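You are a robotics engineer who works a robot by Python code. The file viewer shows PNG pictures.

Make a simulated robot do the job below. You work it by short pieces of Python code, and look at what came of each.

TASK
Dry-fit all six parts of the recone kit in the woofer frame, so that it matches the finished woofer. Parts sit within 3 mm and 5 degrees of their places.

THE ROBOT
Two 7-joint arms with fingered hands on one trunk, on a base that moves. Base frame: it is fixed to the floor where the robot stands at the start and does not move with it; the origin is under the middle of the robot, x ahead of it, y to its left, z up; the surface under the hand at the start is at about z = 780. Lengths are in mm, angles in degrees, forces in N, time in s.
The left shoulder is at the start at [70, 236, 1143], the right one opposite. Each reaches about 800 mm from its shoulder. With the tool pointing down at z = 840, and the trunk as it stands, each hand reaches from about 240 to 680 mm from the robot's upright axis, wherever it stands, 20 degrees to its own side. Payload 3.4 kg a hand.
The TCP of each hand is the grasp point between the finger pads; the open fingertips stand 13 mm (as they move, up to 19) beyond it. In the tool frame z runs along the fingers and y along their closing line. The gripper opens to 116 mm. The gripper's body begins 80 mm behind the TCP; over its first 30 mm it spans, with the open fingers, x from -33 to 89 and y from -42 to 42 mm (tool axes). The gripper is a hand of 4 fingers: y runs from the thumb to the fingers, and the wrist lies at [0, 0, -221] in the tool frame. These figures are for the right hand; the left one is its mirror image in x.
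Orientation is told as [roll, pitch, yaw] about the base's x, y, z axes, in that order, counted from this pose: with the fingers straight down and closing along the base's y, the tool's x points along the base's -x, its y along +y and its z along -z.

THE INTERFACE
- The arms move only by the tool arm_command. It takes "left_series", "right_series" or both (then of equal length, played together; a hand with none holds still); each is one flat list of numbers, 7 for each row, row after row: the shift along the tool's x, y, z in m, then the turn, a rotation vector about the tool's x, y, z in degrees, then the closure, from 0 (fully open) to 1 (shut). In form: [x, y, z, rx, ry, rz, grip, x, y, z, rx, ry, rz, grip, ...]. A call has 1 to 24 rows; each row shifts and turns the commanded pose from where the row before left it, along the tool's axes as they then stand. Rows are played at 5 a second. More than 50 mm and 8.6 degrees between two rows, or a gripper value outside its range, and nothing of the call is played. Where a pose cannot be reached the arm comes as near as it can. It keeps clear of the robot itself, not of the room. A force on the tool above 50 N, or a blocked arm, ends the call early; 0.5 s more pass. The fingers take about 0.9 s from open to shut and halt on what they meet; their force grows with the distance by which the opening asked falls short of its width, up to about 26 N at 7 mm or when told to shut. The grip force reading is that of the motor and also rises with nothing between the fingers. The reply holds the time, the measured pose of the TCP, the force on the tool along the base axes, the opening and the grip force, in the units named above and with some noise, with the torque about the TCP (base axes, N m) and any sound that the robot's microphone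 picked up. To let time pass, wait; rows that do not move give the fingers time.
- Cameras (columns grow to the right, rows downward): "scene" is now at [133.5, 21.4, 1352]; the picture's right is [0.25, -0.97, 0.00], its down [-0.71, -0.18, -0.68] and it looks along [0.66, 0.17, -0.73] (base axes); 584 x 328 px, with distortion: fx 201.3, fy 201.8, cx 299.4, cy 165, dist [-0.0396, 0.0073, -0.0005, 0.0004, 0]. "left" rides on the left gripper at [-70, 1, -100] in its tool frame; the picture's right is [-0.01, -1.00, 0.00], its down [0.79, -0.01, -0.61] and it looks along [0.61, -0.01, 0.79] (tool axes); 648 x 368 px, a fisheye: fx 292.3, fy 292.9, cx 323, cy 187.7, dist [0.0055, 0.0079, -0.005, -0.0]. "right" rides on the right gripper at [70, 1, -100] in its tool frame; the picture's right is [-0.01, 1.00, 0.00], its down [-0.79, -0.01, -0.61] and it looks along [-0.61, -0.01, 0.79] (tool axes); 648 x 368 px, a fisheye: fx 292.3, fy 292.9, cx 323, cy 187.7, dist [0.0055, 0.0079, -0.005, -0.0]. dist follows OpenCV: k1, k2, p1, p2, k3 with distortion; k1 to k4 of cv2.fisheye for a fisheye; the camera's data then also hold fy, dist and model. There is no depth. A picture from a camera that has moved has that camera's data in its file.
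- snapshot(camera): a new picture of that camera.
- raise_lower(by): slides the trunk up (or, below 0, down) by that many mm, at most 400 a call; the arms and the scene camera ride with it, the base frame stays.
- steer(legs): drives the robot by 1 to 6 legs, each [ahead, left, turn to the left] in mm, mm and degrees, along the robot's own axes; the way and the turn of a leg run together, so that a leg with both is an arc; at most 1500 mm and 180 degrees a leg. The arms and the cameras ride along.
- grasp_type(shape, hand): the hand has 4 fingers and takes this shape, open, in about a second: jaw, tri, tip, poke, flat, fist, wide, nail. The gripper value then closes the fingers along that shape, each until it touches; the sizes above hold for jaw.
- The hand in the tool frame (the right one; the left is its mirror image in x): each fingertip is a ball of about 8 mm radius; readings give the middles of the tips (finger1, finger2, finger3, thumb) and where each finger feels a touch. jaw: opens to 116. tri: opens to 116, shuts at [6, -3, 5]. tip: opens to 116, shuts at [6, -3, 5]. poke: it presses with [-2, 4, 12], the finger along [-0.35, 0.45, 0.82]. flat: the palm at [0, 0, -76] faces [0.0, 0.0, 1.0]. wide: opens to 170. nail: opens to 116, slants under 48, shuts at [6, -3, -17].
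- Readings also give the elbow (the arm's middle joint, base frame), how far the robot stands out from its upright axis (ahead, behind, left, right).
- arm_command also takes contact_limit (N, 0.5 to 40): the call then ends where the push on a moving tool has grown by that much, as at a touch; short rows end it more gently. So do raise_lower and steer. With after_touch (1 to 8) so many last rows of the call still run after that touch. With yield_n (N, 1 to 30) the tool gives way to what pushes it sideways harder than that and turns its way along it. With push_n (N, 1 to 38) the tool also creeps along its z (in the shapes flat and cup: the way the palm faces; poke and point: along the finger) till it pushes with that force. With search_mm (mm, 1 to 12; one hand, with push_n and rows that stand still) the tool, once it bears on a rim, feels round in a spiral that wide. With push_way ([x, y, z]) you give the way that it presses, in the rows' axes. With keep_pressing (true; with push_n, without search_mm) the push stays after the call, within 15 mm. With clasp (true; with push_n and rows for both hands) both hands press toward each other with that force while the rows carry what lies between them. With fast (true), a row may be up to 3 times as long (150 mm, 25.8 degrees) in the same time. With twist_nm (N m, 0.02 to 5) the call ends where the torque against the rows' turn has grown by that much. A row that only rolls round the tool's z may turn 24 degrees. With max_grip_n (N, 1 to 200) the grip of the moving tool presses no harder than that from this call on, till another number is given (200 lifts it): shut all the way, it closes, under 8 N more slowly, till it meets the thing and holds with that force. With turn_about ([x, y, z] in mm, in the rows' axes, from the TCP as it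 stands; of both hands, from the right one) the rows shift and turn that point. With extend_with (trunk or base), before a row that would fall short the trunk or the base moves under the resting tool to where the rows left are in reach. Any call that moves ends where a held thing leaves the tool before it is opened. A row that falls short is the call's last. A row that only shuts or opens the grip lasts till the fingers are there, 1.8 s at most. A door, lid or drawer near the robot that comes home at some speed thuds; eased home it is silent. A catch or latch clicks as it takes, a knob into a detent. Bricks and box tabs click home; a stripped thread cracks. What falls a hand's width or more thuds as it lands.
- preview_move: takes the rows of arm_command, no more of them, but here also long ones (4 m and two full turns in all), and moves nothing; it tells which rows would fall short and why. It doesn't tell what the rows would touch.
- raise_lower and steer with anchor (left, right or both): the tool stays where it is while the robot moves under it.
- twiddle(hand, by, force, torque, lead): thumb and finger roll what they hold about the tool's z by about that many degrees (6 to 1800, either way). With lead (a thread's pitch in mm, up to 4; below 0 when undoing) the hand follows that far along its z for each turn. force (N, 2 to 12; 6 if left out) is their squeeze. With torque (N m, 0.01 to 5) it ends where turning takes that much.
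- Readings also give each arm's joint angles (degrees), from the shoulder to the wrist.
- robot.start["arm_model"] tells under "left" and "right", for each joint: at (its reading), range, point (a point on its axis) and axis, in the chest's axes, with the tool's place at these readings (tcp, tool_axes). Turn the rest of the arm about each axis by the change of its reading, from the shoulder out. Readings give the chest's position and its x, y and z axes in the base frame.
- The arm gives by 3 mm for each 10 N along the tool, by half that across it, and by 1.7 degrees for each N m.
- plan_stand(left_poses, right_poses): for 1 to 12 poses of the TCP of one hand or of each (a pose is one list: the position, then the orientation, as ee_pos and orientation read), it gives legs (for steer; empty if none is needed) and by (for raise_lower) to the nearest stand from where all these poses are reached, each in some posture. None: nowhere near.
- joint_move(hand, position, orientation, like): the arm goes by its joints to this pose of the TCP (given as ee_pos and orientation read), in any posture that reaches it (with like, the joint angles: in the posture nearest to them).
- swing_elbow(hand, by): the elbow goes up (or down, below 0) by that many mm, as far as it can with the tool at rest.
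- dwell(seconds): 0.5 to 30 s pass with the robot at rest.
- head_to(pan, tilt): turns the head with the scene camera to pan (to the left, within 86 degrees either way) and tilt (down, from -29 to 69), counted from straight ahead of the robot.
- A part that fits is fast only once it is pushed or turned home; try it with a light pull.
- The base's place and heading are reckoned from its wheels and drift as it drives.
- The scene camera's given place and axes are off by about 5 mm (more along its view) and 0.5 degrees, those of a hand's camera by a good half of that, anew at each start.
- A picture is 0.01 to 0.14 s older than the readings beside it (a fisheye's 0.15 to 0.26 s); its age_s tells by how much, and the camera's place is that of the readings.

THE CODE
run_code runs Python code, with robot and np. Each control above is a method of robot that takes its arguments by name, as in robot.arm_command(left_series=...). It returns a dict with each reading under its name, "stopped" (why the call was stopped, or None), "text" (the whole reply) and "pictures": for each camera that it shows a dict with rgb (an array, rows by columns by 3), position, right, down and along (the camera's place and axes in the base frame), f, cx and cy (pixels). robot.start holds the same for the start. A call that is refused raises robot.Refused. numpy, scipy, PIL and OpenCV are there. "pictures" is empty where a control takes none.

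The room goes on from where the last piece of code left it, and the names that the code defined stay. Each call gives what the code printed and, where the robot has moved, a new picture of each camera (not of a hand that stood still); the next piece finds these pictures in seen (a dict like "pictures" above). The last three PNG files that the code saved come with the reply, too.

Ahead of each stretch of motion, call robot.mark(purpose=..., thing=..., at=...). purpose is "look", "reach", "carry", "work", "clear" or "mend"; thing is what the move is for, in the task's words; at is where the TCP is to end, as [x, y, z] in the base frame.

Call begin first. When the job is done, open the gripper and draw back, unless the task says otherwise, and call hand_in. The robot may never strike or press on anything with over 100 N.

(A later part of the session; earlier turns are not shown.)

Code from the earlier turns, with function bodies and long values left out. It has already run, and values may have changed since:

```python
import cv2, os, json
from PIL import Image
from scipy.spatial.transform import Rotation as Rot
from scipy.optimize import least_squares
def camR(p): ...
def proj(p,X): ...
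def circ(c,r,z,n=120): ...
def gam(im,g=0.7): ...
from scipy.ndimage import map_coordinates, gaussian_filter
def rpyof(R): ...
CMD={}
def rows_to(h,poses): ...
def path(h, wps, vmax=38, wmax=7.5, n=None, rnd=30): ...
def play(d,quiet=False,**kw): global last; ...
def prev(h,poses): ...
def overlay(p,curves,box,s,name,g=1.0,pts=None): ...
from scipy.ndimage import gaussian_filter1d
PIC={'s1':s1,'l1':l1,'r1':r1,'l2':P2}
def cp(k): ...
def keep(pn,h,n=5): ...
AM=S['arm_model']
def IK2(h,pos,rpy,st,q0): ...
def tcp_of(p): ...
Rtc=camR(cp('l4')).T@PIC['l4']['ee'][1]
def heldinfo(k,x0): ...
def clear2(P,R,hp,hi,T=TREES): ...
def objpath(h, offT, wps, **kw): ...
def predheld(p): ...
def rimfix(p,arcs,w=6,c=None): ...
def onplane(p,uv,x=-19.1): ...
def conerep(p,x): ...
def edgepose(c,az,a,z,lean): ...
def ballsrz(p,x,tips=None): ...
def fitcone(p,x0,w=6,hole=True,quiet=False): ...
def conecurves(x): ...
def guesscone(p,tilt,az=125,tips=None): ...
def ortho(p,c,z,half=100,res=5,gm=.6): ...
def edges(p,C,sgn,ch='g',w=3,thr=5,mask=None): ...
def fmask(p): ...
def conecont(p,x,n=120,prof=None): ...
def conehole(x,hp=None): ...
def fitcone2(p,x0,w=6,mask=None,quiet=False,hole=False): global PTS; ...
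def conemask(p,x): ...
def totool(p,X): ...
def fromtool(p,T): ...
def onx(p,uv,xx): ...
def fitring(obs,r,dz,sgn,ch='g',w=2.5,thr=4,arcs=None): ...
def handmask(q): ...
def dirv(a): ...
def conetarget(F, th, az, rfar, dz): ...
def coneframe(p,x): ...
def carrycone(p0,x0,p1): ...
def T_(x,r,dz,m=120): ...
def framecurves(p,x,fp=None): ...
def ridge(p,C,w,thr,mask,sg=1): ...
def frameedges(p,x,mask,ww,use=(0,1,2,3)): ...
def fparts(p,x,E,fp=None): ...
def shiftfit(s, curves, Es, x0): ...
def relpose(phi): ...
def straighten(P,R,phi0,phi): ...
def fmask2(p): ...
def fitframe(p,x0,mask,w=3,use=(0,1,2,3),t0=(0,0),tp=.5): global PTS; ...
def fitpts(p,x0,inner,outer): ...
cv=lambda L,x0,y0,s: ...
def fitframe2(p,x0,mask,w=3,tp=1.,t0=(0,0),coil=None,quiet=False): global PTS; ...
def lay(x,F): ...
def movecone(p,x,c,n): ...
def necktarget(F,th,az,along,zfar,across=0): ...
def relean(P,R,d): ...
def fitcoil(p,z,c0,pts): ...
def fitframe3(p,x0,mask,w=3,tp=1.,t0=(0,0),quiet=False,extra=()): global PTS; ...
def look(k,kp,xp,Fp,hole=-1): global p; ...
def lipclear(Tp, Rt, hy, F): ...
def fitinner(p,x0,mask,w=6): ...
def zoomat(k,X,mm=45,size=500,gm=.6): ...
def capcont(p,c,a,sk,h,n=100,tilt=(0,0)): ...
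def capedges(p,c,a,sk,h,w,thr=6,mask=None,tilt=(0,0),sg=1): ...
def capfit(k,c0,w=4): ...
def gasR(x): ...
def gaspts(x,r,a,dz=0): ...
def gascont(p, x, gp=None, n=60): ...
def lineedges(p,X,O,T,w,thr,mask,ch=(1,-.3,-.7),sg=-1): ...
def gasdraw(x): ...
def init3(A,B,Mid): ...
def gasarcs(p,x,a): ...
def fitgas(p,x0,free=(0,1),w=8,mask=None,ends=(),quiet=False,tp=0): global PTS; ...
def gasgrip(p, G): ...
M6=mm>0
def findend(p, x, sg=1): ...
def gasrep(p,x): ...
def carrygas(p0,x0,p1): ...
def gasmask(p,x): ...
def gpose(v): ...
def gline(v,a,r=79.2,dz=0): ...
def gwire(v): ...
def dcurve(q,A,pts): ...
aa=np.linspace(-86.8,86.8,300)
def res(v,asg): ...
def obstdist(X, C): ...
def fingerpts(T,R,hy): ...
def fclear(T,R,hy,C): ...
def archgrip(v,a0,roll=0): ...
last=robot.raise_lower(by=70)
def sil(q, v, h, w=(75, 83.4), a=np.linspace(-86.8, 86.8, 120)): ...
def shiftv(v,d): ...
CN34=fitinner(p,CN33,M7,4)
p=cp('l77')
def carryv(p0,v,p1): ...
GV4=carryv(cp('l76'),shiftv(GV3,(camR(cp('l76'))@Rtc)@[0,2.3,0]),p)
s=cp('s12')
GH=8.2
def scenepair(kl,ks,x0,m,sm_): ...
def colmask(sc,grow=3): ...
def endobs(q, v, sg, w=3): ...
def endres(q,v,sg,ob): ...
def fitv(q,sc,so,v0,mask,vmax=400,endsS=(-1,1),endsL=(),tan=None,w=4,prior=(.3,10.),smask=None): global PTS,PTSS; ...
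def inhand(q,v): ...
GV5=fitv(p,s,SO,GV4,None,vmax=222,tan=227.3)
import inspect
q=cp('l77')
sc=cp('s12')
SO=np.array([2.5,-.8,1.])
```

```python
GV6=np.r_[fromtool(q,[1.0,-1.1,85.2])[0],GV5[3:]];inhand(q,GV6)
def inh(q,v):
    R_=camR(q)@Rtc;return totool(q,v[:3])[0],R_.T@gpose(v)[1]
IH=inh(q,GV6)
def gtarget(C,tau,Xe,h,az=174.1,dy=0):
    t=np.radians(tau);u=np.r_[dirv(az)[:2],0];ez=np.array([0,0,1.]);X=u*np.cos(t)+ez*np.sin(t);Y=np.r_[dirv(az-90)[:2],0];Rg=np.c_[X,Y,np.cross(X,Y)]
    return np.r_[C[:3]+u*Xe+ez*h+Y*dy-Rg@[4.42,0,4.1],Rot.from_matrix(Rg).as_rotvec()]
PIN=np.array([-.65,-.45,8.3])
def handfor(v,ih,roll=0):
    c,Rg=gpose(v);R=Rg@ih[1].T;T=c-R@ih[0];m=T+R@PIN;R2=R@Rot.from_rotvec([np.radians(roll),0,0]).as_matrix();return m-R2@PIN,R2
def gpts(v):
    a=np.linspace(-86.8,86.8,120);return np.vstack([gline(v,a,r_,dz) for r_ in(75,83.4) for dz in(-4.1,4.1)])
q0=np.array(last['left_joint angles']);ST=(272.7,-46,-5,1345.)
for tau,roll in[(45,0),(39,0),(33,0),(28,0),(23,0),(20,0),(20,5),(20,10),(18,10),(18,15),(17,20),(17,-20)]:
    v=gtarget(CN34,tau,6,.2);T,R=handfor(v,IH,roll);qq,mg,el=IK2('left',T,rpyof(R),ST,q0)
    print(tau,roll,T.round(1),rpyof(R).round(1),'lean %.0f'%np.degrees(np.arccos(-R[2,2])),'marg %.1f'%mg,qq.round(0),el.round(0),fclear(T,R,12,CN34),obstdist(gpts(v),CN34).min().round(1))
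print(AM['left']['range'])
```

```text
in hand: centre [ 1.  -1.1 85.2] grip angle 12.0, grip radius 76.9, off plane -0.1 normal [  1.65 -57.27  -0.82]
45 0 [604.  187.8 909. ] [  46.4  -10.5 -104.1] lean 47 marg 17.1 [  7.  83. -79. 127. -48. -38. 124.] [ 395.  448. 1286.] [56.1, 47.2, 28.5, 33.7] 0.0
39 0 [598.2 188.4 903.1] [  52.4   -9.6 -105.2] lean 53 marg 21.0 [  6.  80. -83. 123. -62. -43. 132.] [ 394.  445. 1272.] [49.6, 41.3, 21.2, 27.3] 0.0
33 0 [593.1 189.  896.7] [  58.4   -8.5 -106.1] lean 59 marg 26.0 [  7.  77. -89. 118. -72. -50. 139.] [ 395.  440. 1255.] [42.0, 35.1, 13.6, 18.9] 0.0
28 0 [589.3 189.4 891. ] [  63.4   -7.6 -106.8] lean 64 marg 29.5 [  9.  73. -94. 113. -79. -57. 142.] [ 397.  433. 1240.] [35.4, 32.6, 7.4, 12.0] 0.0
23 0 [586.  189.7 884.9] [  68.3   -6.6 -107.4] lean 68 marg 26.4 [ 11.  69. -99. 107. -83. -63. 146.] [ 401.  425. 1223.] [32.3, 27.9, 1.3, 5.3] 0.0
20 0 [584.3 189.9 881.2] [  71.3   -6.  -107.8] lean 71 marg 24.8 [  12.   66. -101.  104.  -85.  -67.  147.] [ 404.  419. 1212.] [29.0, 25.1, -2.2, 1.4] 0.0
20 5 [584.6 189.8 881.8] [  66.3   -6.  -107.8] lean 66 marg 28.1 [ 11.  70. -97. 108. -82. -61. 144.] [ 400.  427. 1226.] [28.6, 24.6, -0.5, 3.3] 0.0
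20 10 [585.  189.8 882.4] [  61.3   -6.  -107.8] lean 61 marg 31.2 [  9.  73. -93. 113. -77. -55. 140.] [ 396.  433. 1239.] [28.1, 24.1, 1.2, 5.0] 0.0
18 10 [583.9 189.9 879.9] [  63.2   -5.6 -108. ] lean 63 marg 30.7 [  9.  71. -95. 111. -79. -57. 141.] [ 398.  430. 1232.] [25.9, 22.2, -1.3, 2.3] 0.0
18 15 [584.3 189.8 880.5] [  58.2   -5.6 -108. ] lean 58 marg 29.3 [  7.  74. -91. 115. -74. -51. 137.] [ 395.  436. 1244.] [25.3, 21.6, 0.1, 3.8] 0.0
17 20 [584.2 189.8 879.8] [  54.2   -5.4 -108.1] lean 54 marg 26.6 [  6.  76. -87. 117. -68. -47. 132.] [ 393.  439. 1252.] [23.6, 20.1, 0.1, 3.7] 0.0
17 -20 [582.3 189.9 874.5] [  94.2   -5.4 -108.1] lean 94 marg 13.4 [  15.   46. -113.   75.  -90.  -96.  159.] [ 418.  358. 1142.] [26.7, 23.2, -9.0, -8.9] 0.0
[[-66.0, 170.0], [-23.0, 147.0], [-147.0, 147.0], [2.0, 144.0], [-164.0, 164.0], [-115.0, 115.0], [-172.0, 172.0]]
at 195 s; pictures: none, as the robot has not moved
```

```python
def vfrom(T,R,ih):return np.r_[T+R@ih[0],Rot.from_matrix(R@ih[1]).as_rotvec()]
Tq,Rq=tcp_of(q),camR(q)@Rtc
dP=CMD['left']['p']-Tq;dR=CMD['left']['R']@Rq.T;print(dP,Rot.from_matrix(dR).as_rotvec(degrees=True))
vH=gtarget(CN34,29,7,14);TH,RH=handfor(vH,IH);print(TH,rpyof(RH))
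def slerp(A,B,t):return A@Rot.from_rotvec(Rot.from_matrix(A.T@B).as_rotvec()*t).as_matrix()
w1=(np.array([604,152,930.]),rpyof(slerp(Rq,RH,.5)),None);w2=(TH+[0,0,14],rpyof(slerp(Rq,RH,.93)),None)
pl=path('left',[(w1[0]+dP,w1[1],None),(w2[0]+dP,w2[1],None),(TH+dP,rpyof(RH),None)],vmax=22,wmax=5,rnd=25)
for p_,R_,g_ in pl:
    v=vfrom(p_-dP,R_,IH);P=gpts(v);E=gline(v,[-86.8,86.8])
    print(p_.round(0),rpyof(R_).round(0),E.round(0).ravel(),obstdist(P,CN34).min().round(1),min(fclear(p_-dP,R_,12,CN34)))
prev('left',pl)
```

```text
[-1.65  1.48  0.55] [-0.03  0.44 -0.12]
[589.02 189.39 905.94] [  62.36   -7.8  -106.7 ]
[612. 135. 896.] [  26.    8. -143.] [587.  64. 795. 698. 161. 851.] 12.2 17.8
[611. 138. 901.] [  29.    8. -140.] [591.  62. 802. 697. 166. 857.] 15.6 22.4
[609. 141. 908.] [  32.    7. -137.] [597.  59. 813. 695. 172. 865.] 19.6 28.7
[607. 145. 914.] [  36.    7. -133.] [603.  56. 823. 693. 177. 873.] 22.8 35.1
[605. 148. 921.] [  40.    5. -129.] [610.  55. 835. 690. 183. 880.] 24.9 41.7
[603. 152. 926.] [  43.    4. -126.] [616.  55. 846. 687. 190. 887.] 24.4 47.1
[601. 158. 929.] [  47.    3. -122.] [622.  57. 854. 684. 198. 890.] 20.3 47.8
[598. 165. 927.] [  50.    1. -119.] [627.  62. 859. 680. 208. 889.] 14.4 45.7
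[594. 173. 925.] [  53.   -1. -116.] [632.  68. 864. 675. 218. 887.] 9.9 43.4
[591. 181. 923.] [  56.   -3. -113.] [637.  75. 869. 671. 229. 885.] 11.7 40.5
[589. 188. 918.] [  59.   -5. -110.] [641.  82. 872. 667. 237. 880.] 14.1 35.0
[587. 191. 911.] [  62.   -7. -107.] [646.  85. 870. 664. 242. 872.] 12.5 26.9
[587. 191. 906.] [  62.   -8. -107.] [648.  85. 868. 664. 243. 868.] 10.0 22.1
every row is in reach
left fingertips at the last pose, as now bent (base frame): [[591.0, 170.0, 917.0], [602.0, 206.0, 912.0], [592.0, 207.0, 893.0], [581.0, 171.0, 897.0]]
at 195 s; pictures: scene
```

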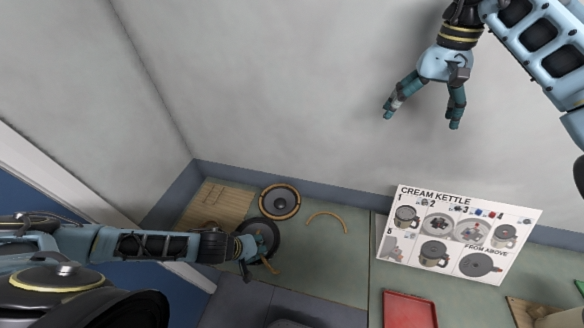

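```python
robot.mark(purpose='carry',thing='gasket (first half)',at=[float(x) for x in TH])
pl=path('left',[(w1[0]+dP+[0,0,5],w1[1],None),(w2[0]+dP+[0,0,3],w2[1],None),(TH+dP+[0,0,1],rpyof(RH),None)],vmax=22,wmax=5,rnd=25)
play({'left':pl+[pl[-1]]*3})
keep('l78','left',5);keep('s13','scene',8)
q=cp('l78');sc=cp('s13');v=vfrom(tcp_of(q),camR(q)@Rtc,IH)
overlay(sc,[np.vstack(gwire(shiftv(v,SO))),*conecont(sc,np.r_[CN34[:3]+SO,0,0])],(220,208,295,280),12,'a.png',.6)
overlay(q,[np.vstack(gwire(v)),*conecont(q,CN34)],(130,0,520,320),3,'b.png',.6)
```

```text
t 198.5 stopped: None
   left_ee_pos: [588.4, 189.4, 907.6]
   left_orientation: [62.1, -7.7, -106.6]
   left_wrist_force: [-0.5, 0.4, 0.7]
   left_mean force: [0.03, -0.1, -0.46]
   left_wrist_torque: [0.01, -0.01, 0.01]
   left_width: 9.0
   left_grasp_force: 2.8
   left_shape: jaw
   left_fingertips: [[-18.5, 9.8, 3.6], [19.0, 11.8, 4.5], [18.5, -9.7, 4.6], [-19.3, -11.5, 3.4]]
   left_touch: [[-17.7, 3.2, 4.3], [18.8, 3.3, 4.3], [18.3, -4.8, 4.6], [-18.8, -5.0, 4.4]]
   left_joint angles: [-8.5, 76.1, -74.0, 118.2, -78.7, -52.1, 139.1]
   left_elbow: [377.5, 438.8, 1255.4]
   left joints allow a turn about the tool's z of: [310.0, -30.0]
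left measured-commanded [ 1.03 -1.46  0.12]
at 199 s; pictures: scene, left, a.png, b.png
```

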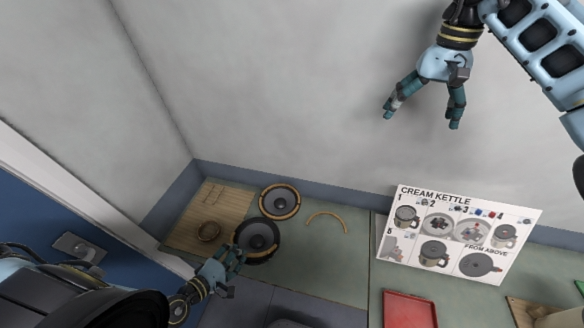

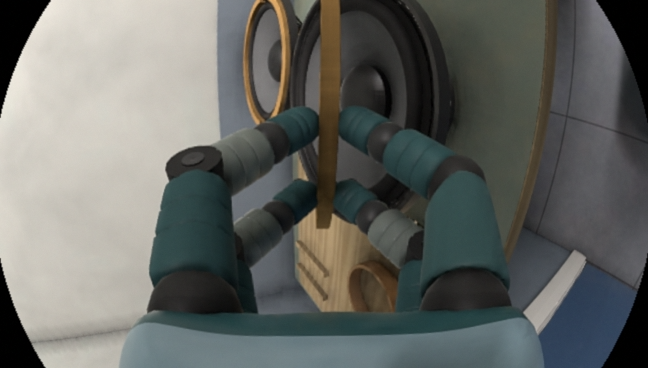

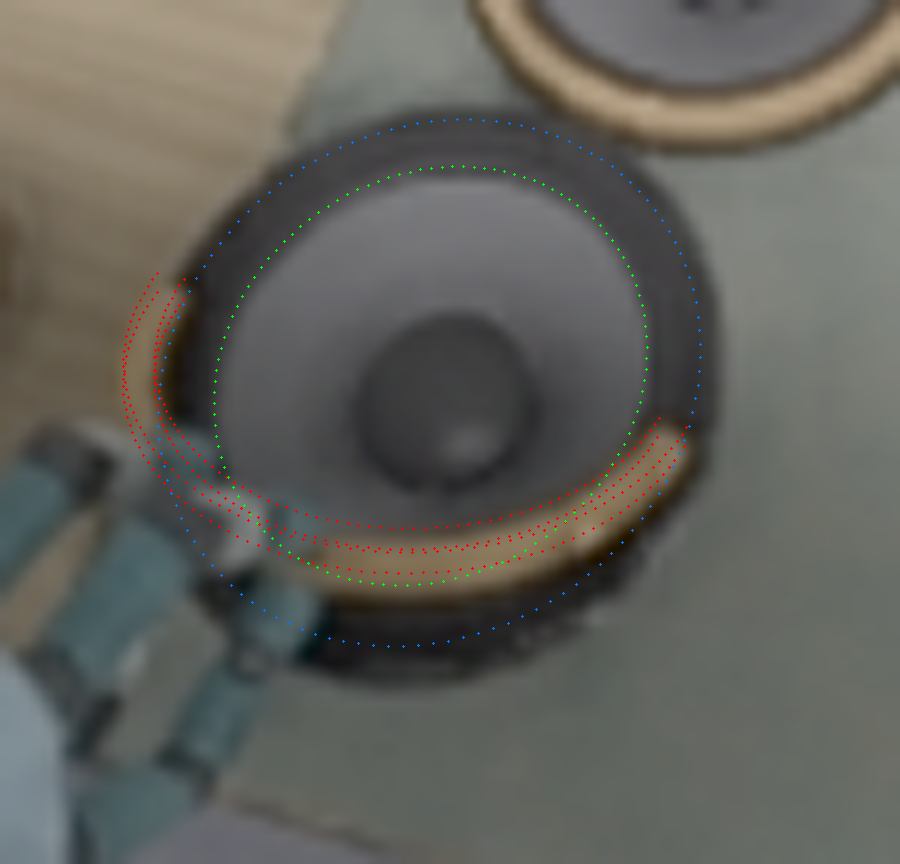

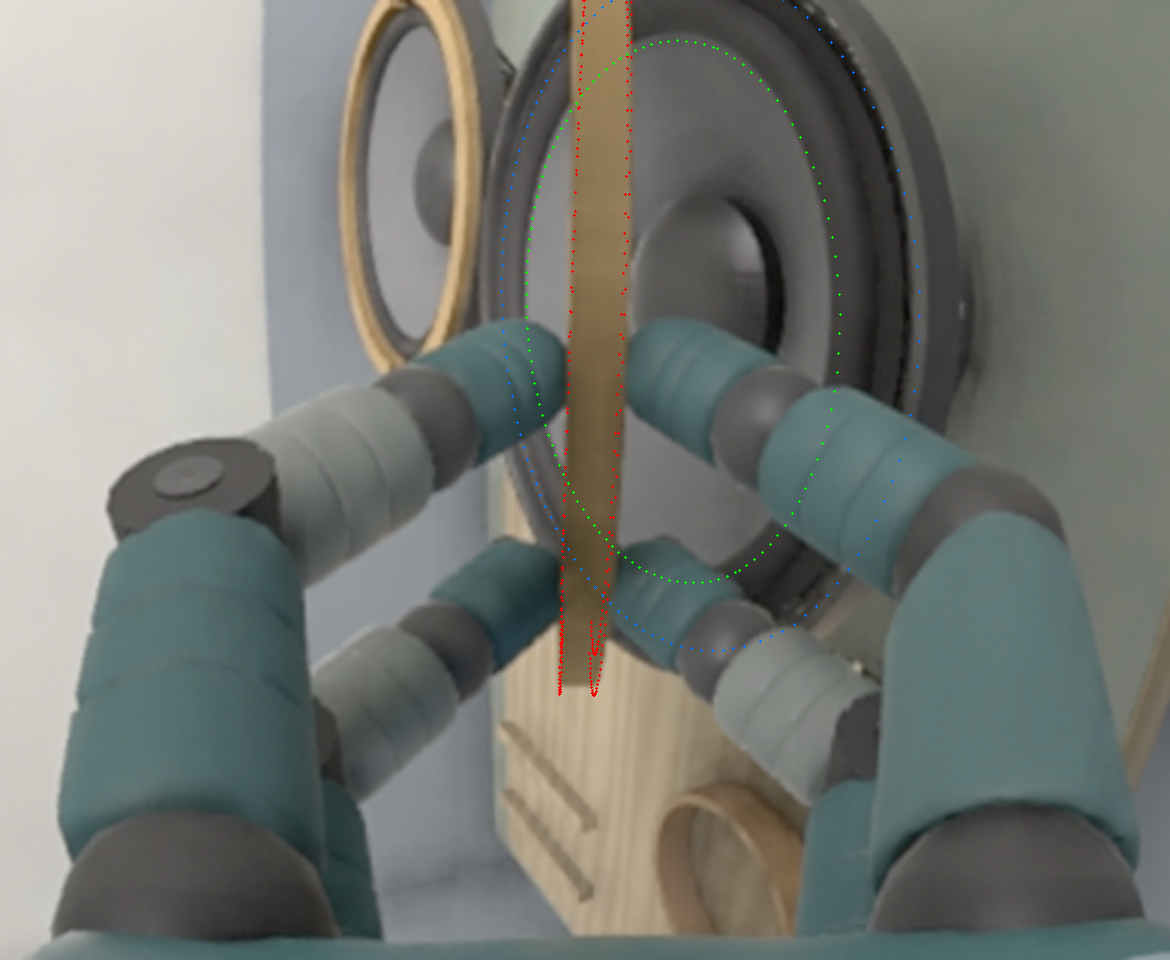

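```python
def polymask(q,v,grow=9):
    m=np.zeros(q['rgb'].shape[:2],np.uint8)
    for C in gwire(v):cv2.polylines(m,[proj(q,C).round().astype(np.int32)],False,1,grow)
    return m>0
def colm(q,grow=7):
    a=q['rgb'].astype(float);m=((a[...,2]-a[...,0]>14)&(a[...,1]-a[...,0]>10))|(a[...,0]-a[...,2]>22)
    return cv2.dilate(m.astype(np.uint8),np.ones((grow,grow),np.uint8))>0
FM=np.zeros((368,648),np.uint8)
for P in [[(570,330),(510,310),(430,350),(370,362),(335,380),(270,420),(110,450),(40,800),(40,960),(400,960),(400,790),(470,710),(570,610),(565,540),(500,530),(420,600),(320,640),(320,600),(440,510),(570,410)],[(625,335),(690,310),(790,355),(860,380),(1060,490),(1150,830),(1150,960),(790,960),(790,810),(700,740),(660,670),(610,620),(615,555),(670,530),(750,595),(880,670),(880,600),(750,520),(700,460),(625,400)]]:
    cv2.fillPoly(FM,[np.array(cv(P,130,0,3)).round().astype(np.int32)],1)
FM=cv2.dilate(FM,np.ones((3,3),np.uint8))>0
mk=FM|polymask(q,v,5);sm=colmask(sc,3)|polymask(sc,shiftv(v,SO+[-3,0,0]),3)
CN36,SO=scenepair('l78','s13',CN34,mk,sm)
print(CN36,SO)
tan=None
col=q['rgb'][215:240,318:328].astype(float).mean(1);print((col@[1,-.3,-.7]).round(0),col[:,0].round(0))
v2=fitv(q,sc,SO,v,FM,endsS=(-1,1),w=4);inhand(q,v2)
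def rel(v,C):
    u=np.r_[dirv(174.1)[:2],0];Y=np.r_[dirv(84.1)[:2],0];B=np.c_[u,Y,[0,0,1]]
    P=(gline(v,[-86.8,0,86.8],79.2,4.1)-C[:3])@B;print('  bottom: end-',P[0].round(1),'middle',P[1].round(1),'end+',P[2].round(1),'tau %.1f'%np.degrees(np.arcsin(gpose(v)[1][2,0])));return P
rel(v,CN36);rel(v2,CN36)
overlay(sc,[np.vstack(gwire(shiftv(v2,SO))),*conecont(sc,np.r_[CN36[:3]+SO,CN36[3:]])],(220,208,295,280),12,'a.png',.6,PTSS)
overlay(q,[np.vstack(gwire(v2)),*conecont(q,CN36),circ(CN36,88.1,CN36[2]+4.2)],(230,0,480,250),4,'b.png',.6)
```

```text
inner [662.55 160.9  850.17   0.2    0.02] 98 0.09
  scene shift [-1.73  0.47 -0.51] 120 [0.11 0.16 0.03]
[662.55 160.9  850.17   0.2    0.02] [-1.73  0.47 -0.51]
[29. 30. 30. 31. 31. 32. 32. 33. 33. 34. 34. 35. 37. 40. 44. 47. 48. 49. 48. 48. 48. 48. 48. 48. 48.] [ 64.  65.  66.  67.  68.  69.  70.  71.  73.  76.  76.  77.  82. 107. 145. 159. 159. 158. 158. 158. 158. 157. 157. 157. 157.]
  fit [78, 196] [0.23, 0.07] ends [0.07 0.07] [] tan [] bias -0.21 [10.2, 7.0]
  in hand: centre [-0.41 -0.01 86.1 ] grip angle 12.3, grip radius 77.8, off plane -0.2 normal [  1.12 -57.29   0.15]
  bottom: end- [  9.8 -77.5  14.6] middle [75.4  1.2 51.2] end+ [10.5 80.6 15. ] tau 29.2
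  bottom: end- [  9.1 -79.1  16.6] middle [74.9  0.5 50.9] end+ [ 9.  79.1 14.3] tau 28.3
at 199 s; pictures: a.png, b.png
```

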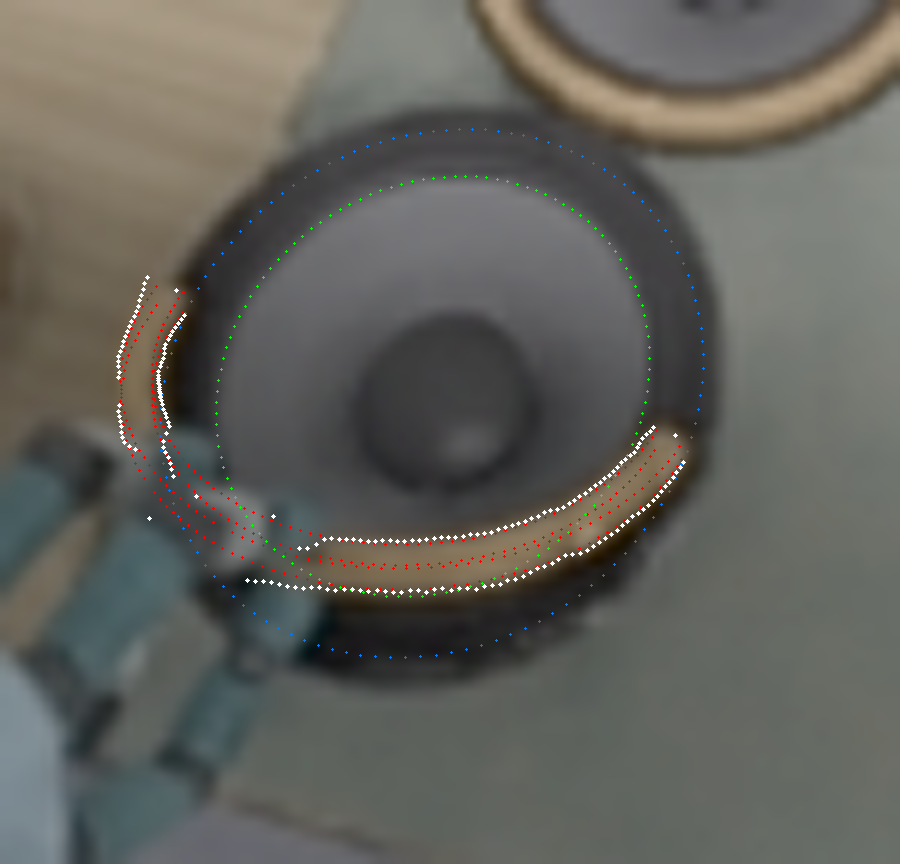

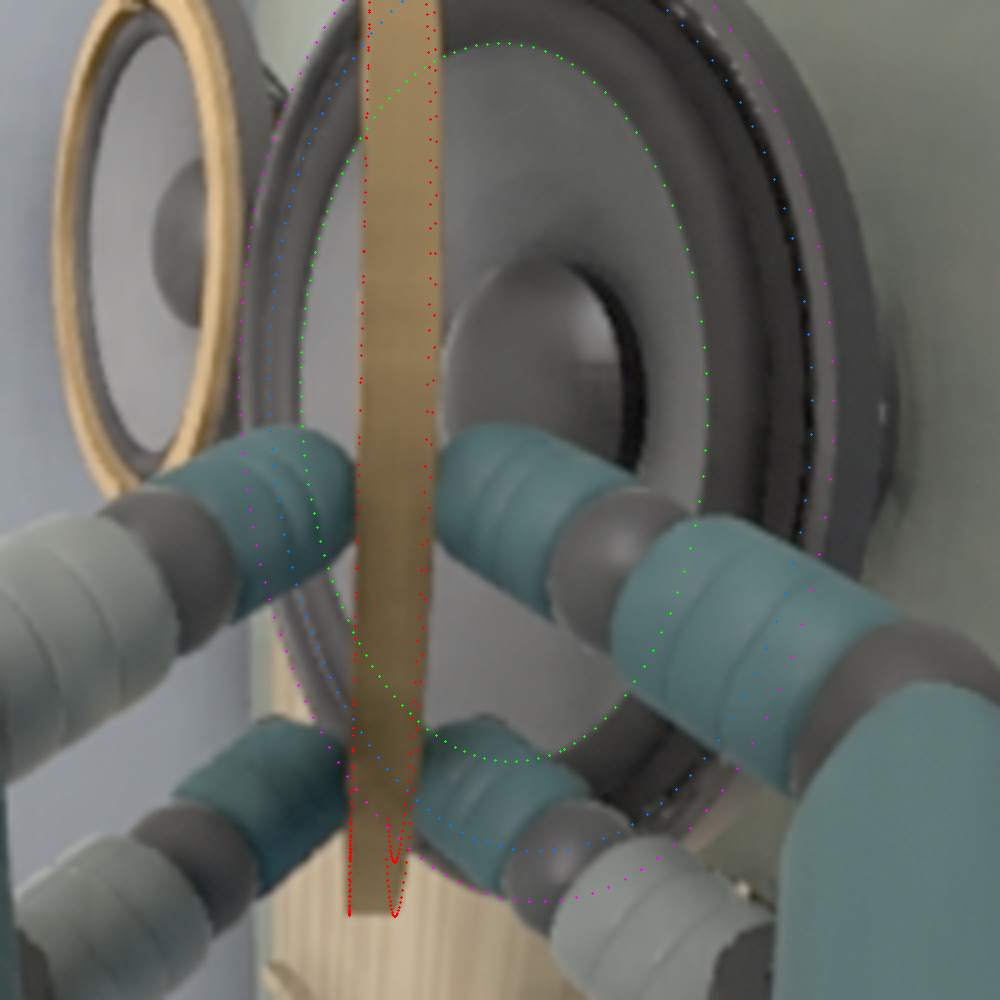

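```python
IH=inh(q,v2)
def cmdfor(q,T,R):
    # command that takes the hand (as in picture q) to T,R
    Pc,Rc=q['cmd'] if 'cmd' in q else (CMD['left']['p'],CMD['left']['R'])
    return Pc+T-tcp_of(q),R@(camR(q)@Rtc).T@Rc
q['cmd']=PIC['l78']['cmd']
C=CN36
wp=[]
for tau,Xe,h in[(27.5,7,7),(27,6.8,.6)]:
    T,R=handfor(gtarget(C,tau,Xe,h),IH);P,Rc=cmdfor(q,T,R);wp.append((P,rpyof(Rc),None));print(P,rpyof(Rc),fclear(T,R,12,C))
robot.mark(purpose='carry',thing='gasket (first half)',at=[float(x) for x in wp[-1][0]])
pl=path('left',wp,n=6,rnd=3)
play({'left':pl+[pl[-1]]*3},contact_limit=4)
keep('l79','left',5);keep('s14','scene',8)
q0_=q;q=cp('l79');sc=cp('s14');v=carryv(q0_,v2,q)
def meas(kl,ks,v,C0,ends=(-1,1),fm=None):
    fm=FM if fm is None else fm
    q=cp(kl);sc=cp(ks);mk=fm|polymask(q,v,5);sm=colmask(sc,3)|polymask(sc,shiftv(v,SO),3)
    C,so=scenepair(kl,ks,C0,mk,sm);w=fitv(q,sc,so,v,fm,endsS=ends,w=4);inhand(q,w);rel(v,C);rel(w,C)
    overlay(sc,[np.vstack(gwire(shiftv(w,so))),*conecont(sc,np.r_[C[:3]+so,C[3:]])],(220,208,295,280),12,'a.png',.6)
    overlay(q,[np.vstack(gwire(w)),*conecont(q,C),circ(C,88.1,C[2]+4.2)],(230,0,480,250),4,'b.png',.6);return C,so,w
CN37,SO,v3=meas('l79','s14',v,CN36)
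```

```text
[588.78 190.08 898.34] [  63.02   -6.84 -106.74] [44.1, 39.6, 14.9, 18.9]
[588.63 190.1  891.34] [  63.52   -6.75 -106.8 ] [37.2, 32.7, 8.1, 12.1]
t 200.6 stopped: None
   left_ee_pos: [590.3, 189.2, 890.9]
   left_orientation: [63.5, -6.6, -106.8]
   left_wrist_force: [-0.3, 0.1, 0.1]
   left_mean force: [0.38, -0.04, -0.15]
   left_wrist_torque: [-0.05, 0.03, 0.01]
   left_width: 9.0
   left_grasp_force: 3.1
   left_shape: jaw
   left_fingertips: [[-18.5, 9.8, 3.6], [19.0, 11.8, 4.5], [18.5, -9.7, 4.6], [-19.3, -11.5, 3.4]]
   left_touch: [[-17.6, 3.3, 4.3], [19.4, 4.0, 5.3], [18.3, -4.1, 3.6], [-19.0, -4.1, 4.0]]
   left_joint angles: [-8.5, 72.1, -74.1, 113.2, -81.3, -52.8, 139.8]
   left_elbow: [372.8, 436.5, 1238.0]
   left joints allow a turn about the tool's z of: [310.0, -30.0]
left measured-commanded [ 1.67 -0.9  -0.44]
  inner [662.11 161.73 852.64   0.2   -0.32] 109 0.08
  scene shift [-2.18 -0.91 -1.06] 123 [0.11 0.15 0.03]
  fit [89, 198] [0.18, 0.11] ends [0.27 0.29] [] tan [] bias -0.14 [9.8, 8.4]
  in hand: centre [ 0.09  0.87 87.11] grip angle 11.9, grip radius 78.8, off plane -0.3 normal [  1.31 -57.28   0.83]
  bottom: end- [  7.5 -79.   -1.4] middle [74.1  0.1 32.5] end+ [ 7.2 79.2 -1. ] tau 26.8
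  bottom: end- [  6.2 -78.7  -1.3] middle [73.1  0.4 31.9] end+ [ 5.8 79.5 -0.7] tau 26.1
at 201 s; pictures: scene, left, a.png, b.png
```

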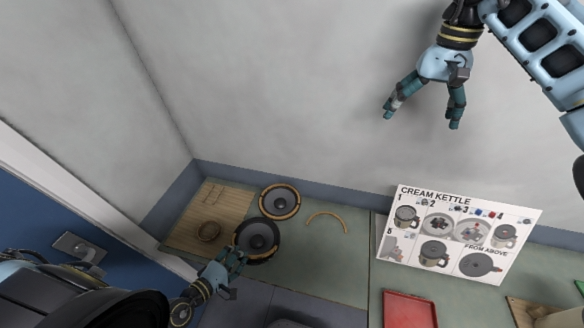

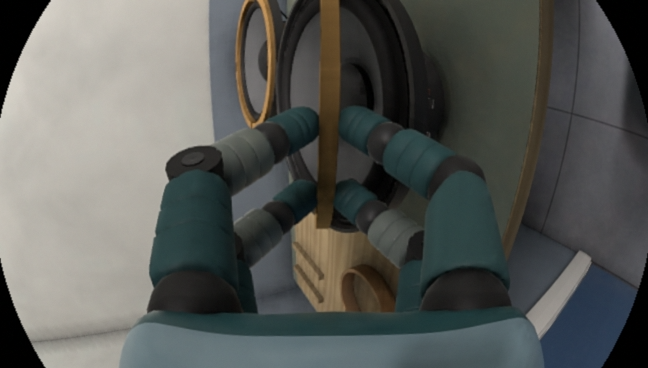

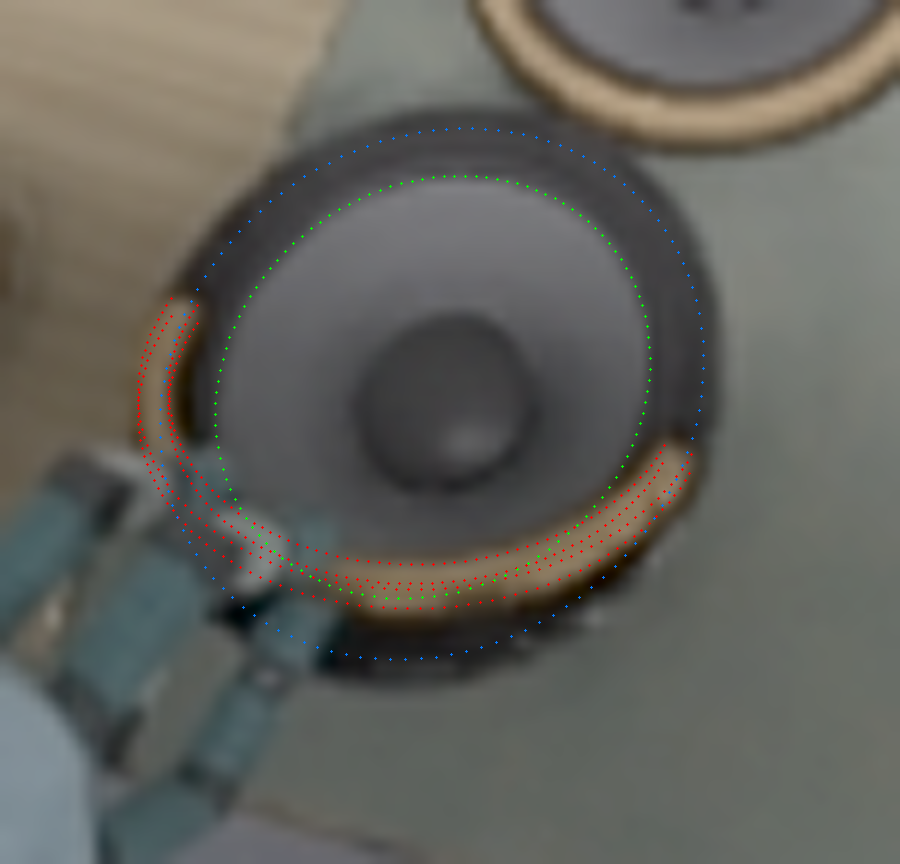

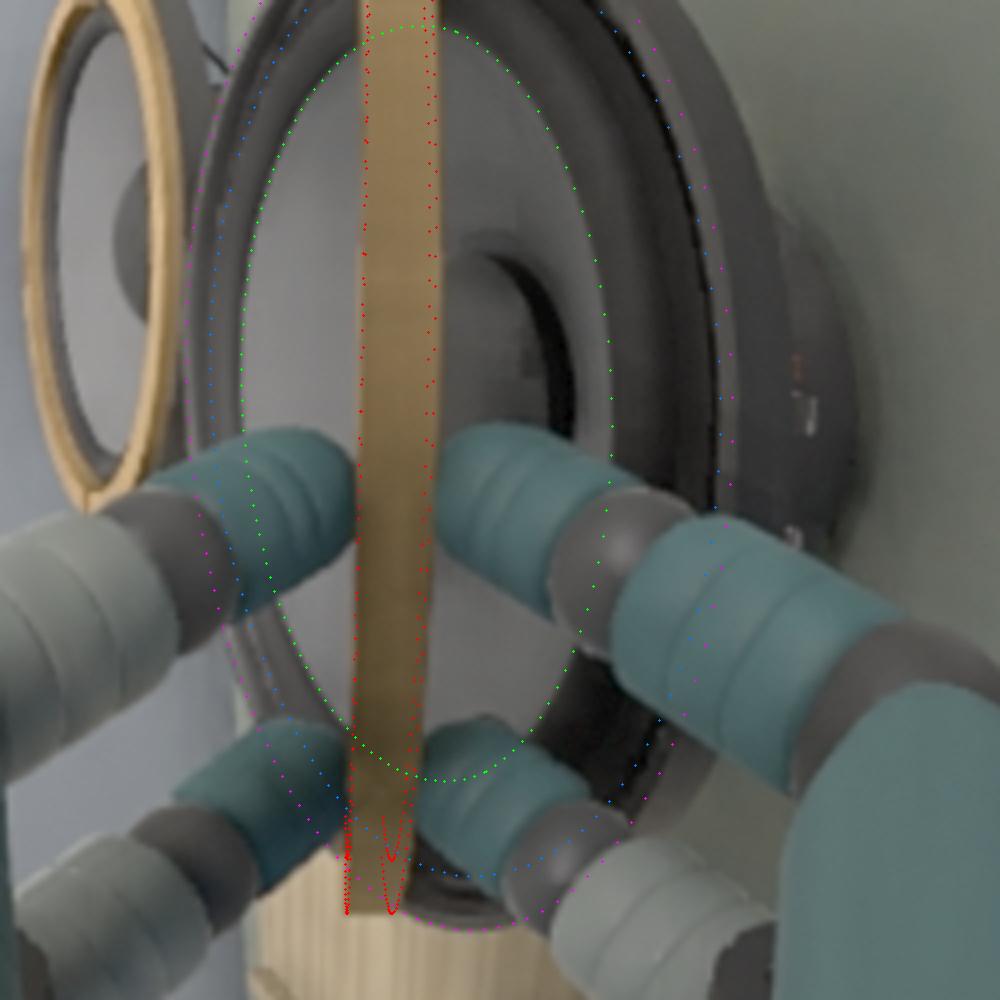

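```python
q['cmd']=PIC['l79']['cmd'];C=CN37
ia,ib=inh(q,v3),inh(q,v);IH=((ia[0]+ib[0])/2,ia[1]);vn=vfrom(tcp_of(q),camR(q)@Rtc,IH);rel(vn,C)
T,R=handfor(gtarget(C,21.5,5.4,-.8),IH,15);print(T,rpyof(R),fclear(T,R,12.3,C),fclear(T,R,16,C))
P,Rc=cmdfor(q,T,R);print(P-CMD['left']['p'])
robot.mark(purpose='carry',thing='gasket (first half)',at=[float(x) for x in P])
pl=objpath('left',PIN,[(P+Rc@PIN,rpyof(Rc),None)],n=5)
go=1-(2*16-16)/116
pl+=[pl[-1]]+[(pl[-1][0],pl[-1][1],go)]*4
play({'left':pl},contact_limit=4,max_grip_n=1.5)
keep('l80','left',5);keep('s15','scene',8)
FM2=cv2.dilate(FM.astype(np.uint8),np.ones((5,25),np.uint8))>0
q=cp('l80');v=gtarget(C,19.5,6,-.5)
CN38,SO,v4=meas('l80','s15',v,CN37,fm=FM2&~polymask(q,v,3))
```

```text
bottom: end- [  6.8 -78.8  -1.4] middle [73.8  0.3 31.8] end+ [ 6.5 79.3 -0.9] tau 26.1
[587.5  188.33 887.6 ] [  53.09   -5.75 -107.03] [29.2, 25.3, 5.2, 8.9] [30.6, 28.3, 2.6, 6.3]
[-0.62 -0.27 -3.65]
t 203.3 stopped: None
   left_ee_pos: [587.2, 187.3, 887.1]
   left_orientation: [52.9, -6.2, -107.2]
   left_wrist_force: [0.4, 0.0, 0.1]
   left_mean force: [-0.05, -0.07, -0.12]
   left_wrist_torque: [-0.04, 0.03, -0.03]
   left_width: 15.6
   left_grasp_force: 0.1
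   left_shape: jaw
   left_fingertips: [[-19.0, 15.9, 5.5], [19.5, 15.9, 5.1], [18.8, -16.3, 5.4], [-18.2, -15.9, 5.2]]
   left_joint angles: [-6.4, 76.9, -72.6, 119.9, -65.5, -43.7, 128.7]
   left_elbow: [382.5, 441.8, 1256.7]
   left joints allow a turn about the tool's z of: [300.0, -40.0]
left measured-commanded [-0.81 -2.53 -0.59]
  inner [662.73 161.84 850.24  -0.03  -0.18] 85 0.05
  scene shift [-1.84 -0.34 -0.78] 126 [0.11 0.15 0.03]
  fit [127, 202] [0.26, 0.16] ends [0.32 0.3 ] [] tan [] bias -0.22 [9.4, 8.9]
  in hand: centre [ 0.67 19.5  84.58] grip angle 12.0, grip radius 78.7, off plane -3.6 normal [  1.77 -54.79  16.68]
  bottom: end- [  6.6 -79.2   1.9] middle [77.1 -0.2 26.9] end+ [ 6.6 78.9  1.9] tau 19.5
  bottom: end- [  5.4 -78.7  -1.1] middle [75.9 -0.  24.9] end+ [ 6.2 79.4 -1.2] tau 20.4
at 203 s; pictures: scene, left, a.png, b.png
```

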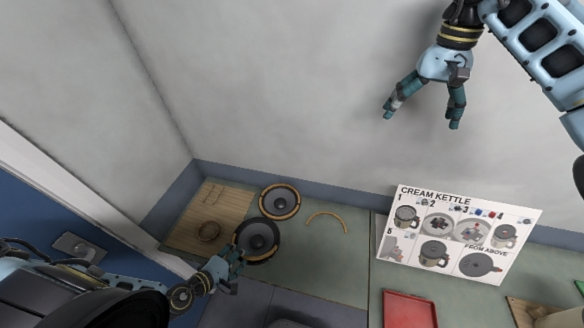

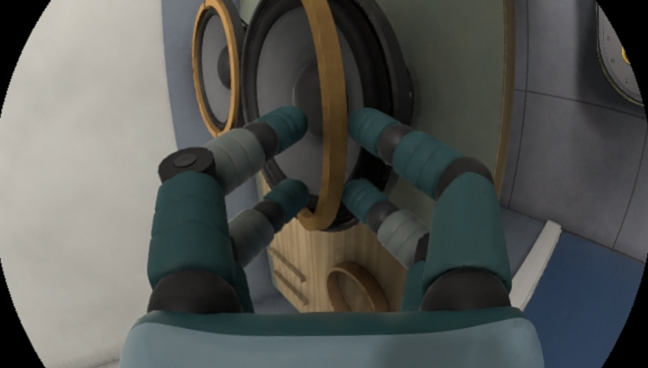

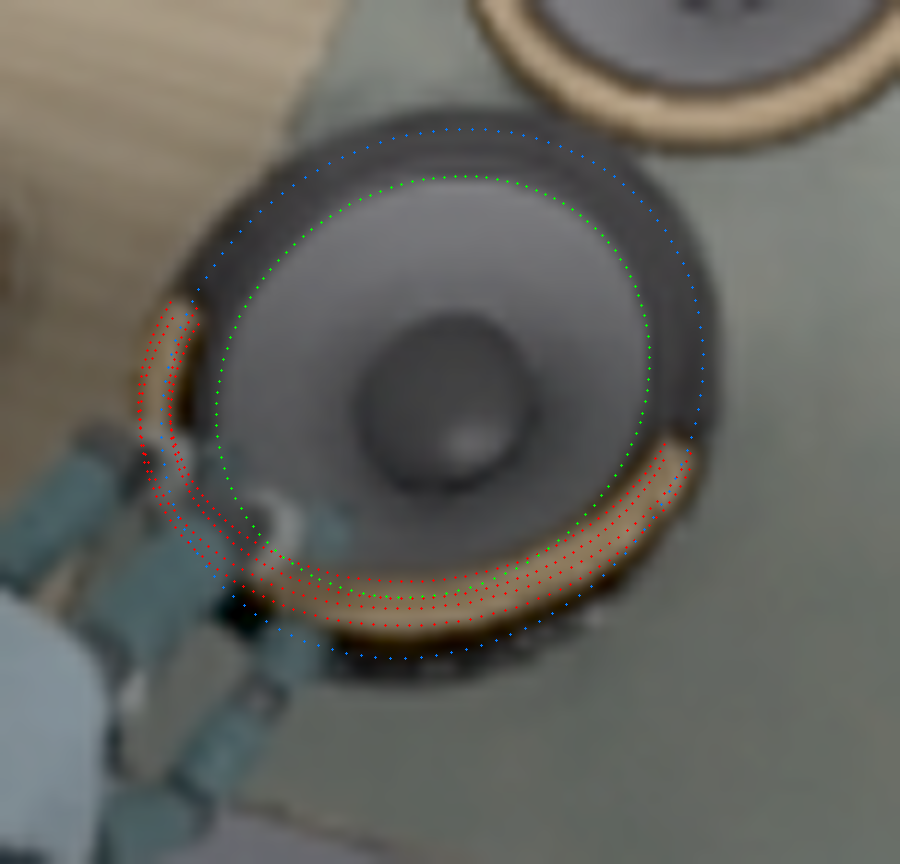

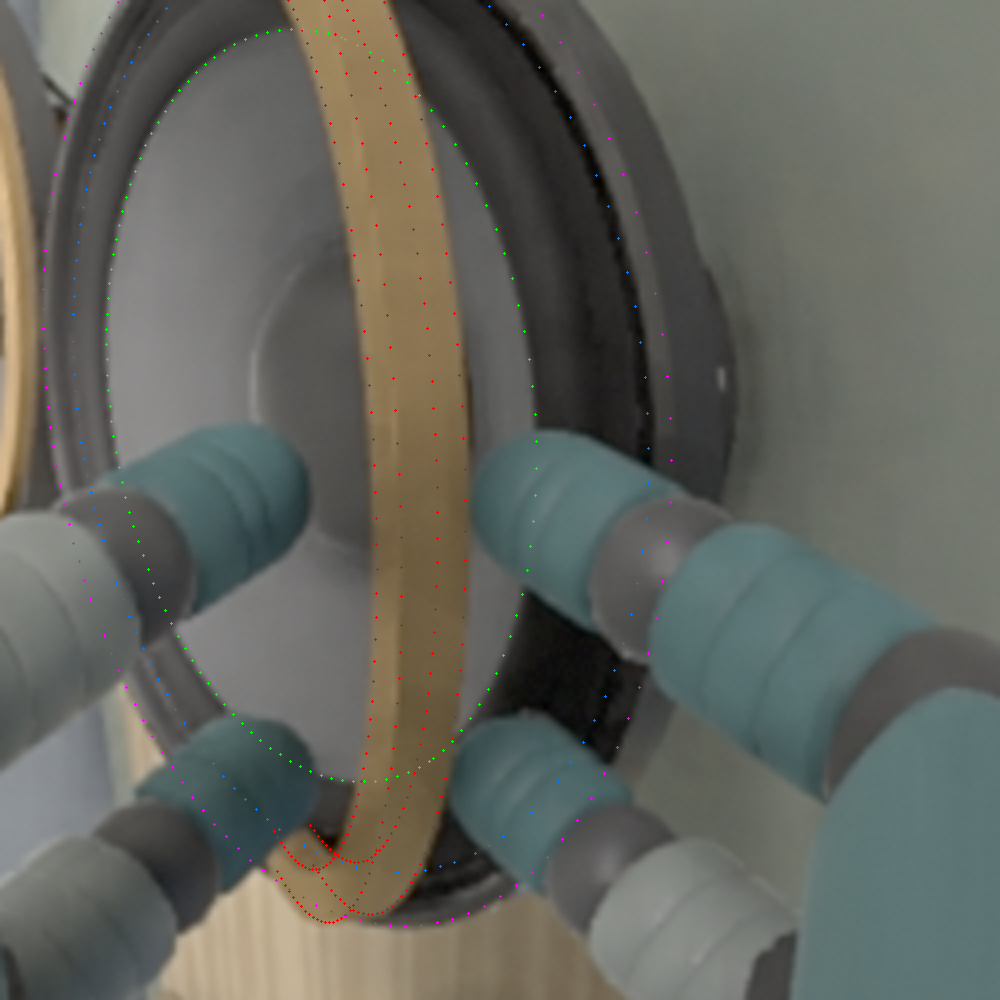

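```python
q['cmd']=PIC['l80']['cmd'];C=CN38
Tq,Rq=tcp_of(q),camR(q)@Rtc;cg,Rg=gpose(v4)
for sx,sy in[(-19,-1),(19,-1),(-19,1),(19,1)]:
    b=Tq+Rq@(PIN+[sx,sy*16,0]);l=Rg.T@(b-cg);d=b-C[:3];print(sx,sy,'gasket r,a,dz',np.hypot(*l[:2]).round(1),np.degrees(np.arctan2(l[1],l[0])).round(1),l[2].round(1),' frame r,z',np.hypot(*d[:2]).round(1),d[2].round(1))
print(fclear(Tq,Rq,16,C))
cs=[]
for sx,sy in[(-19,-1),(19,-1),(-19,1),(19,1)]:
    b=Tq+Rq@(PIN+[sx,sy*16,0]);w=(b-q['position']);w/=np.linalg.norm(w);a=np.cross(w,[0,0,1]);a/=np.linalg.norm(a);b2=np.cross(w,a);t=np.linspace(0,6.28,40);cs.append(b+8*(np.outer(np.cos(t),a)+np.outer(np.sin(t),b2)))
overlay(q,[np.vstack(cs),np.vstack([gline(v4,np.linspace(-86.8,86.8,150),r_,dz) for r_,dz in[(83.4,4.1),(83.4,-4.1),(75,-4.1)]])],(270,90,390,240),7,'a.png',.5)
```

```text
-19 -1 gasket r,a,dz 86.0 -1.1 11.5  frame r,z 84.8 20.3
19 -1 gasket r,a,dz 85.2 24.6 12.7  frame r,z 85.2 16.3
-19 1 gasket r,a,dz 76.7 -2.1 -19.1  frame r,z 65.5 45.7
19 1 gasket r,a,dz 76.3 26.7 -17.9  frame r,z 67.5 41.7
[31.6, 29.4, 3.8, 7.8]
at 203 s; pictures: a.png
```

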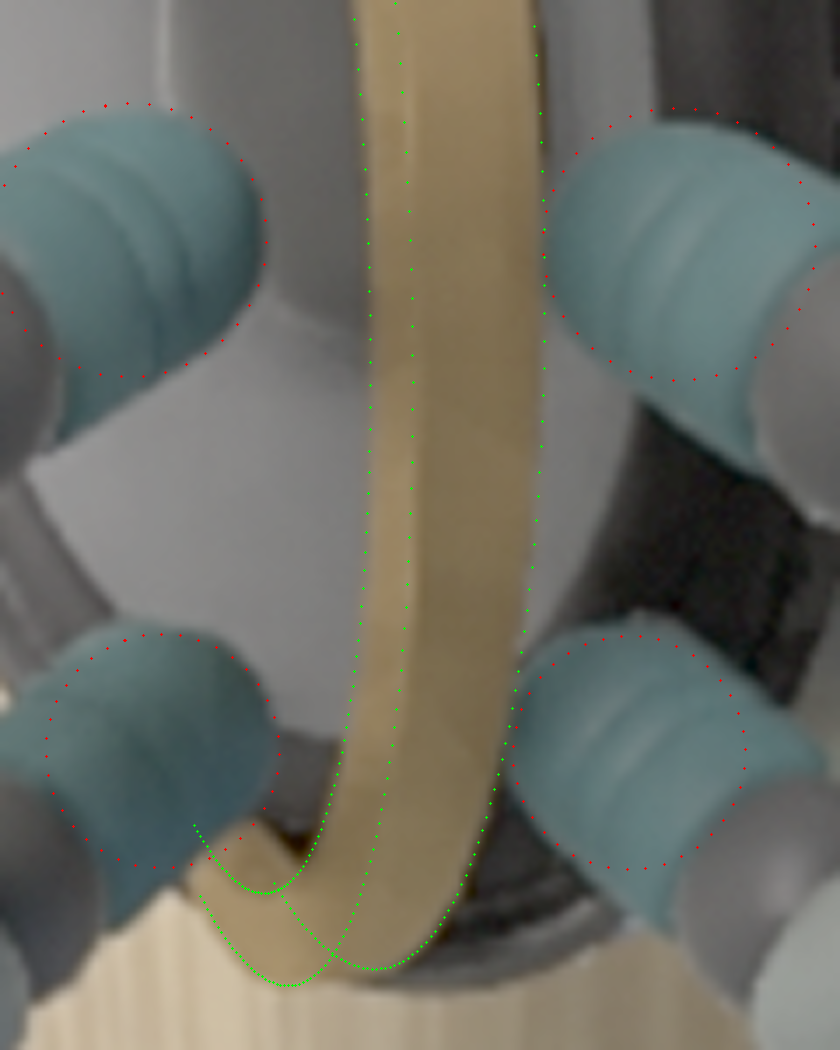

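```python
LB=PIN+[0,-16,0];L0=Tq+Rq@LB;u=np.r_[dirv(162.1)[:2],0]
pl=[]
for ro,out,up in[(4,.3,0),(10,.9,0),(16,1.7,0),(21,3,0),(25,5.5,0),(28,9,.5),(30,13,1),(31,16,2)]:
    R=Rq@Rot.from_rotvec([np.radians(ro),0,0]).as_matrix();T=L0+u*out+[0,0,up]-R@LB
    P,Rc=cmdfor(q,T,R);pl.append((P,Rc,go));print(P.round(1),rpyof(Rc).round(1),fclear(T,R,16,C))
robot.mark(purpose='clear',thing='gasket (first half)',at=[float(x) for x in P])
play({'left':pl+[pl[-1]]*3},contact_limit=4)
keep('l81','left',5);keep('s16','scene',8)
q=cp('l81');sc=cp('s16');v=gtarget(C,0,4.42,0)
overlay(sc,[np.vstack(gwire(shiftv(v,SO)))],(220,208,295,280),12,'a.png',.6)
overlay(q,[np.vstack(gwire(v)),*conecont(q,C),circ(C,88.1,C[2]+4.2)],(150,0,450,280),3,'b.png',.6)
```

```text
[588.9 189.5 887.4] [  49.1   -6.1 -107.1] [31.0, 28.1, 4.0, 8.1]
[590.1 189.1 886.9] [  43.1   -6.1 -107.1] [29.9, 25.2, 4.0, 8.0]
[591.  188.8 886.1] [  37.1   -6.1 -107.1] [28.0, 23.6, 4.0, 8.0]
[591.1 188.7 885.3] [  32.1   -6.1 -107.1] [25.8, 21.4, 3.9, 8.0]
[589.7 189.  884.6] [  28.1   -6.1 -107.1] [23.6, 19.3, 4.1, 8.0]
[587.1 189.8 884.6] [  25.1   -6.1 -107.1] [21.8, 17.9, 5.6, 9.2]
[583.8 190.9 884.7] [  23.1   -6.1 -107.1] [21.3, 17.2, 8.0, 11.1]
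[581.1 191.7 885.4] [  22.1   -6.1 -107.1] [21.8, 17.9, 10.6, 13.4]
t 205.7 stopped: None
   left_ee_pos: [582.4, 190.5, 884.4]
   left_orientation: [22.0, -6.1, -106.9]
   left_wrist_force: [-1.1, 0.0, -0.5]
   left_mean force: [-0.46, 0.38, -0.06]
   left_wrist_torque: [0.0, -0.02, 0.02]
   left_width: 15.7
   left_grasp_force: 0.1
   left_shape: jaw
   left_fingertips: [[-19.0, 15.9, 5.5], [19.5, 15.9, 5.1], [18.8, -16.3, 5.4], [-19.2, -16.0, 4.9]]
   left_joint angles: [12.0, 81.9, -72.4, 129.1, 14.8, -38.0, 68.4]
   left_elbow: [403.2, 443.9, 1282.8]
   left joints allow a turn about the tool's z of: [250.0, -110.0]
left measured-commanded [ 1.26 -1.21 -1.05]
at 206 s; pictures: scene, left, a.png, b.png
```

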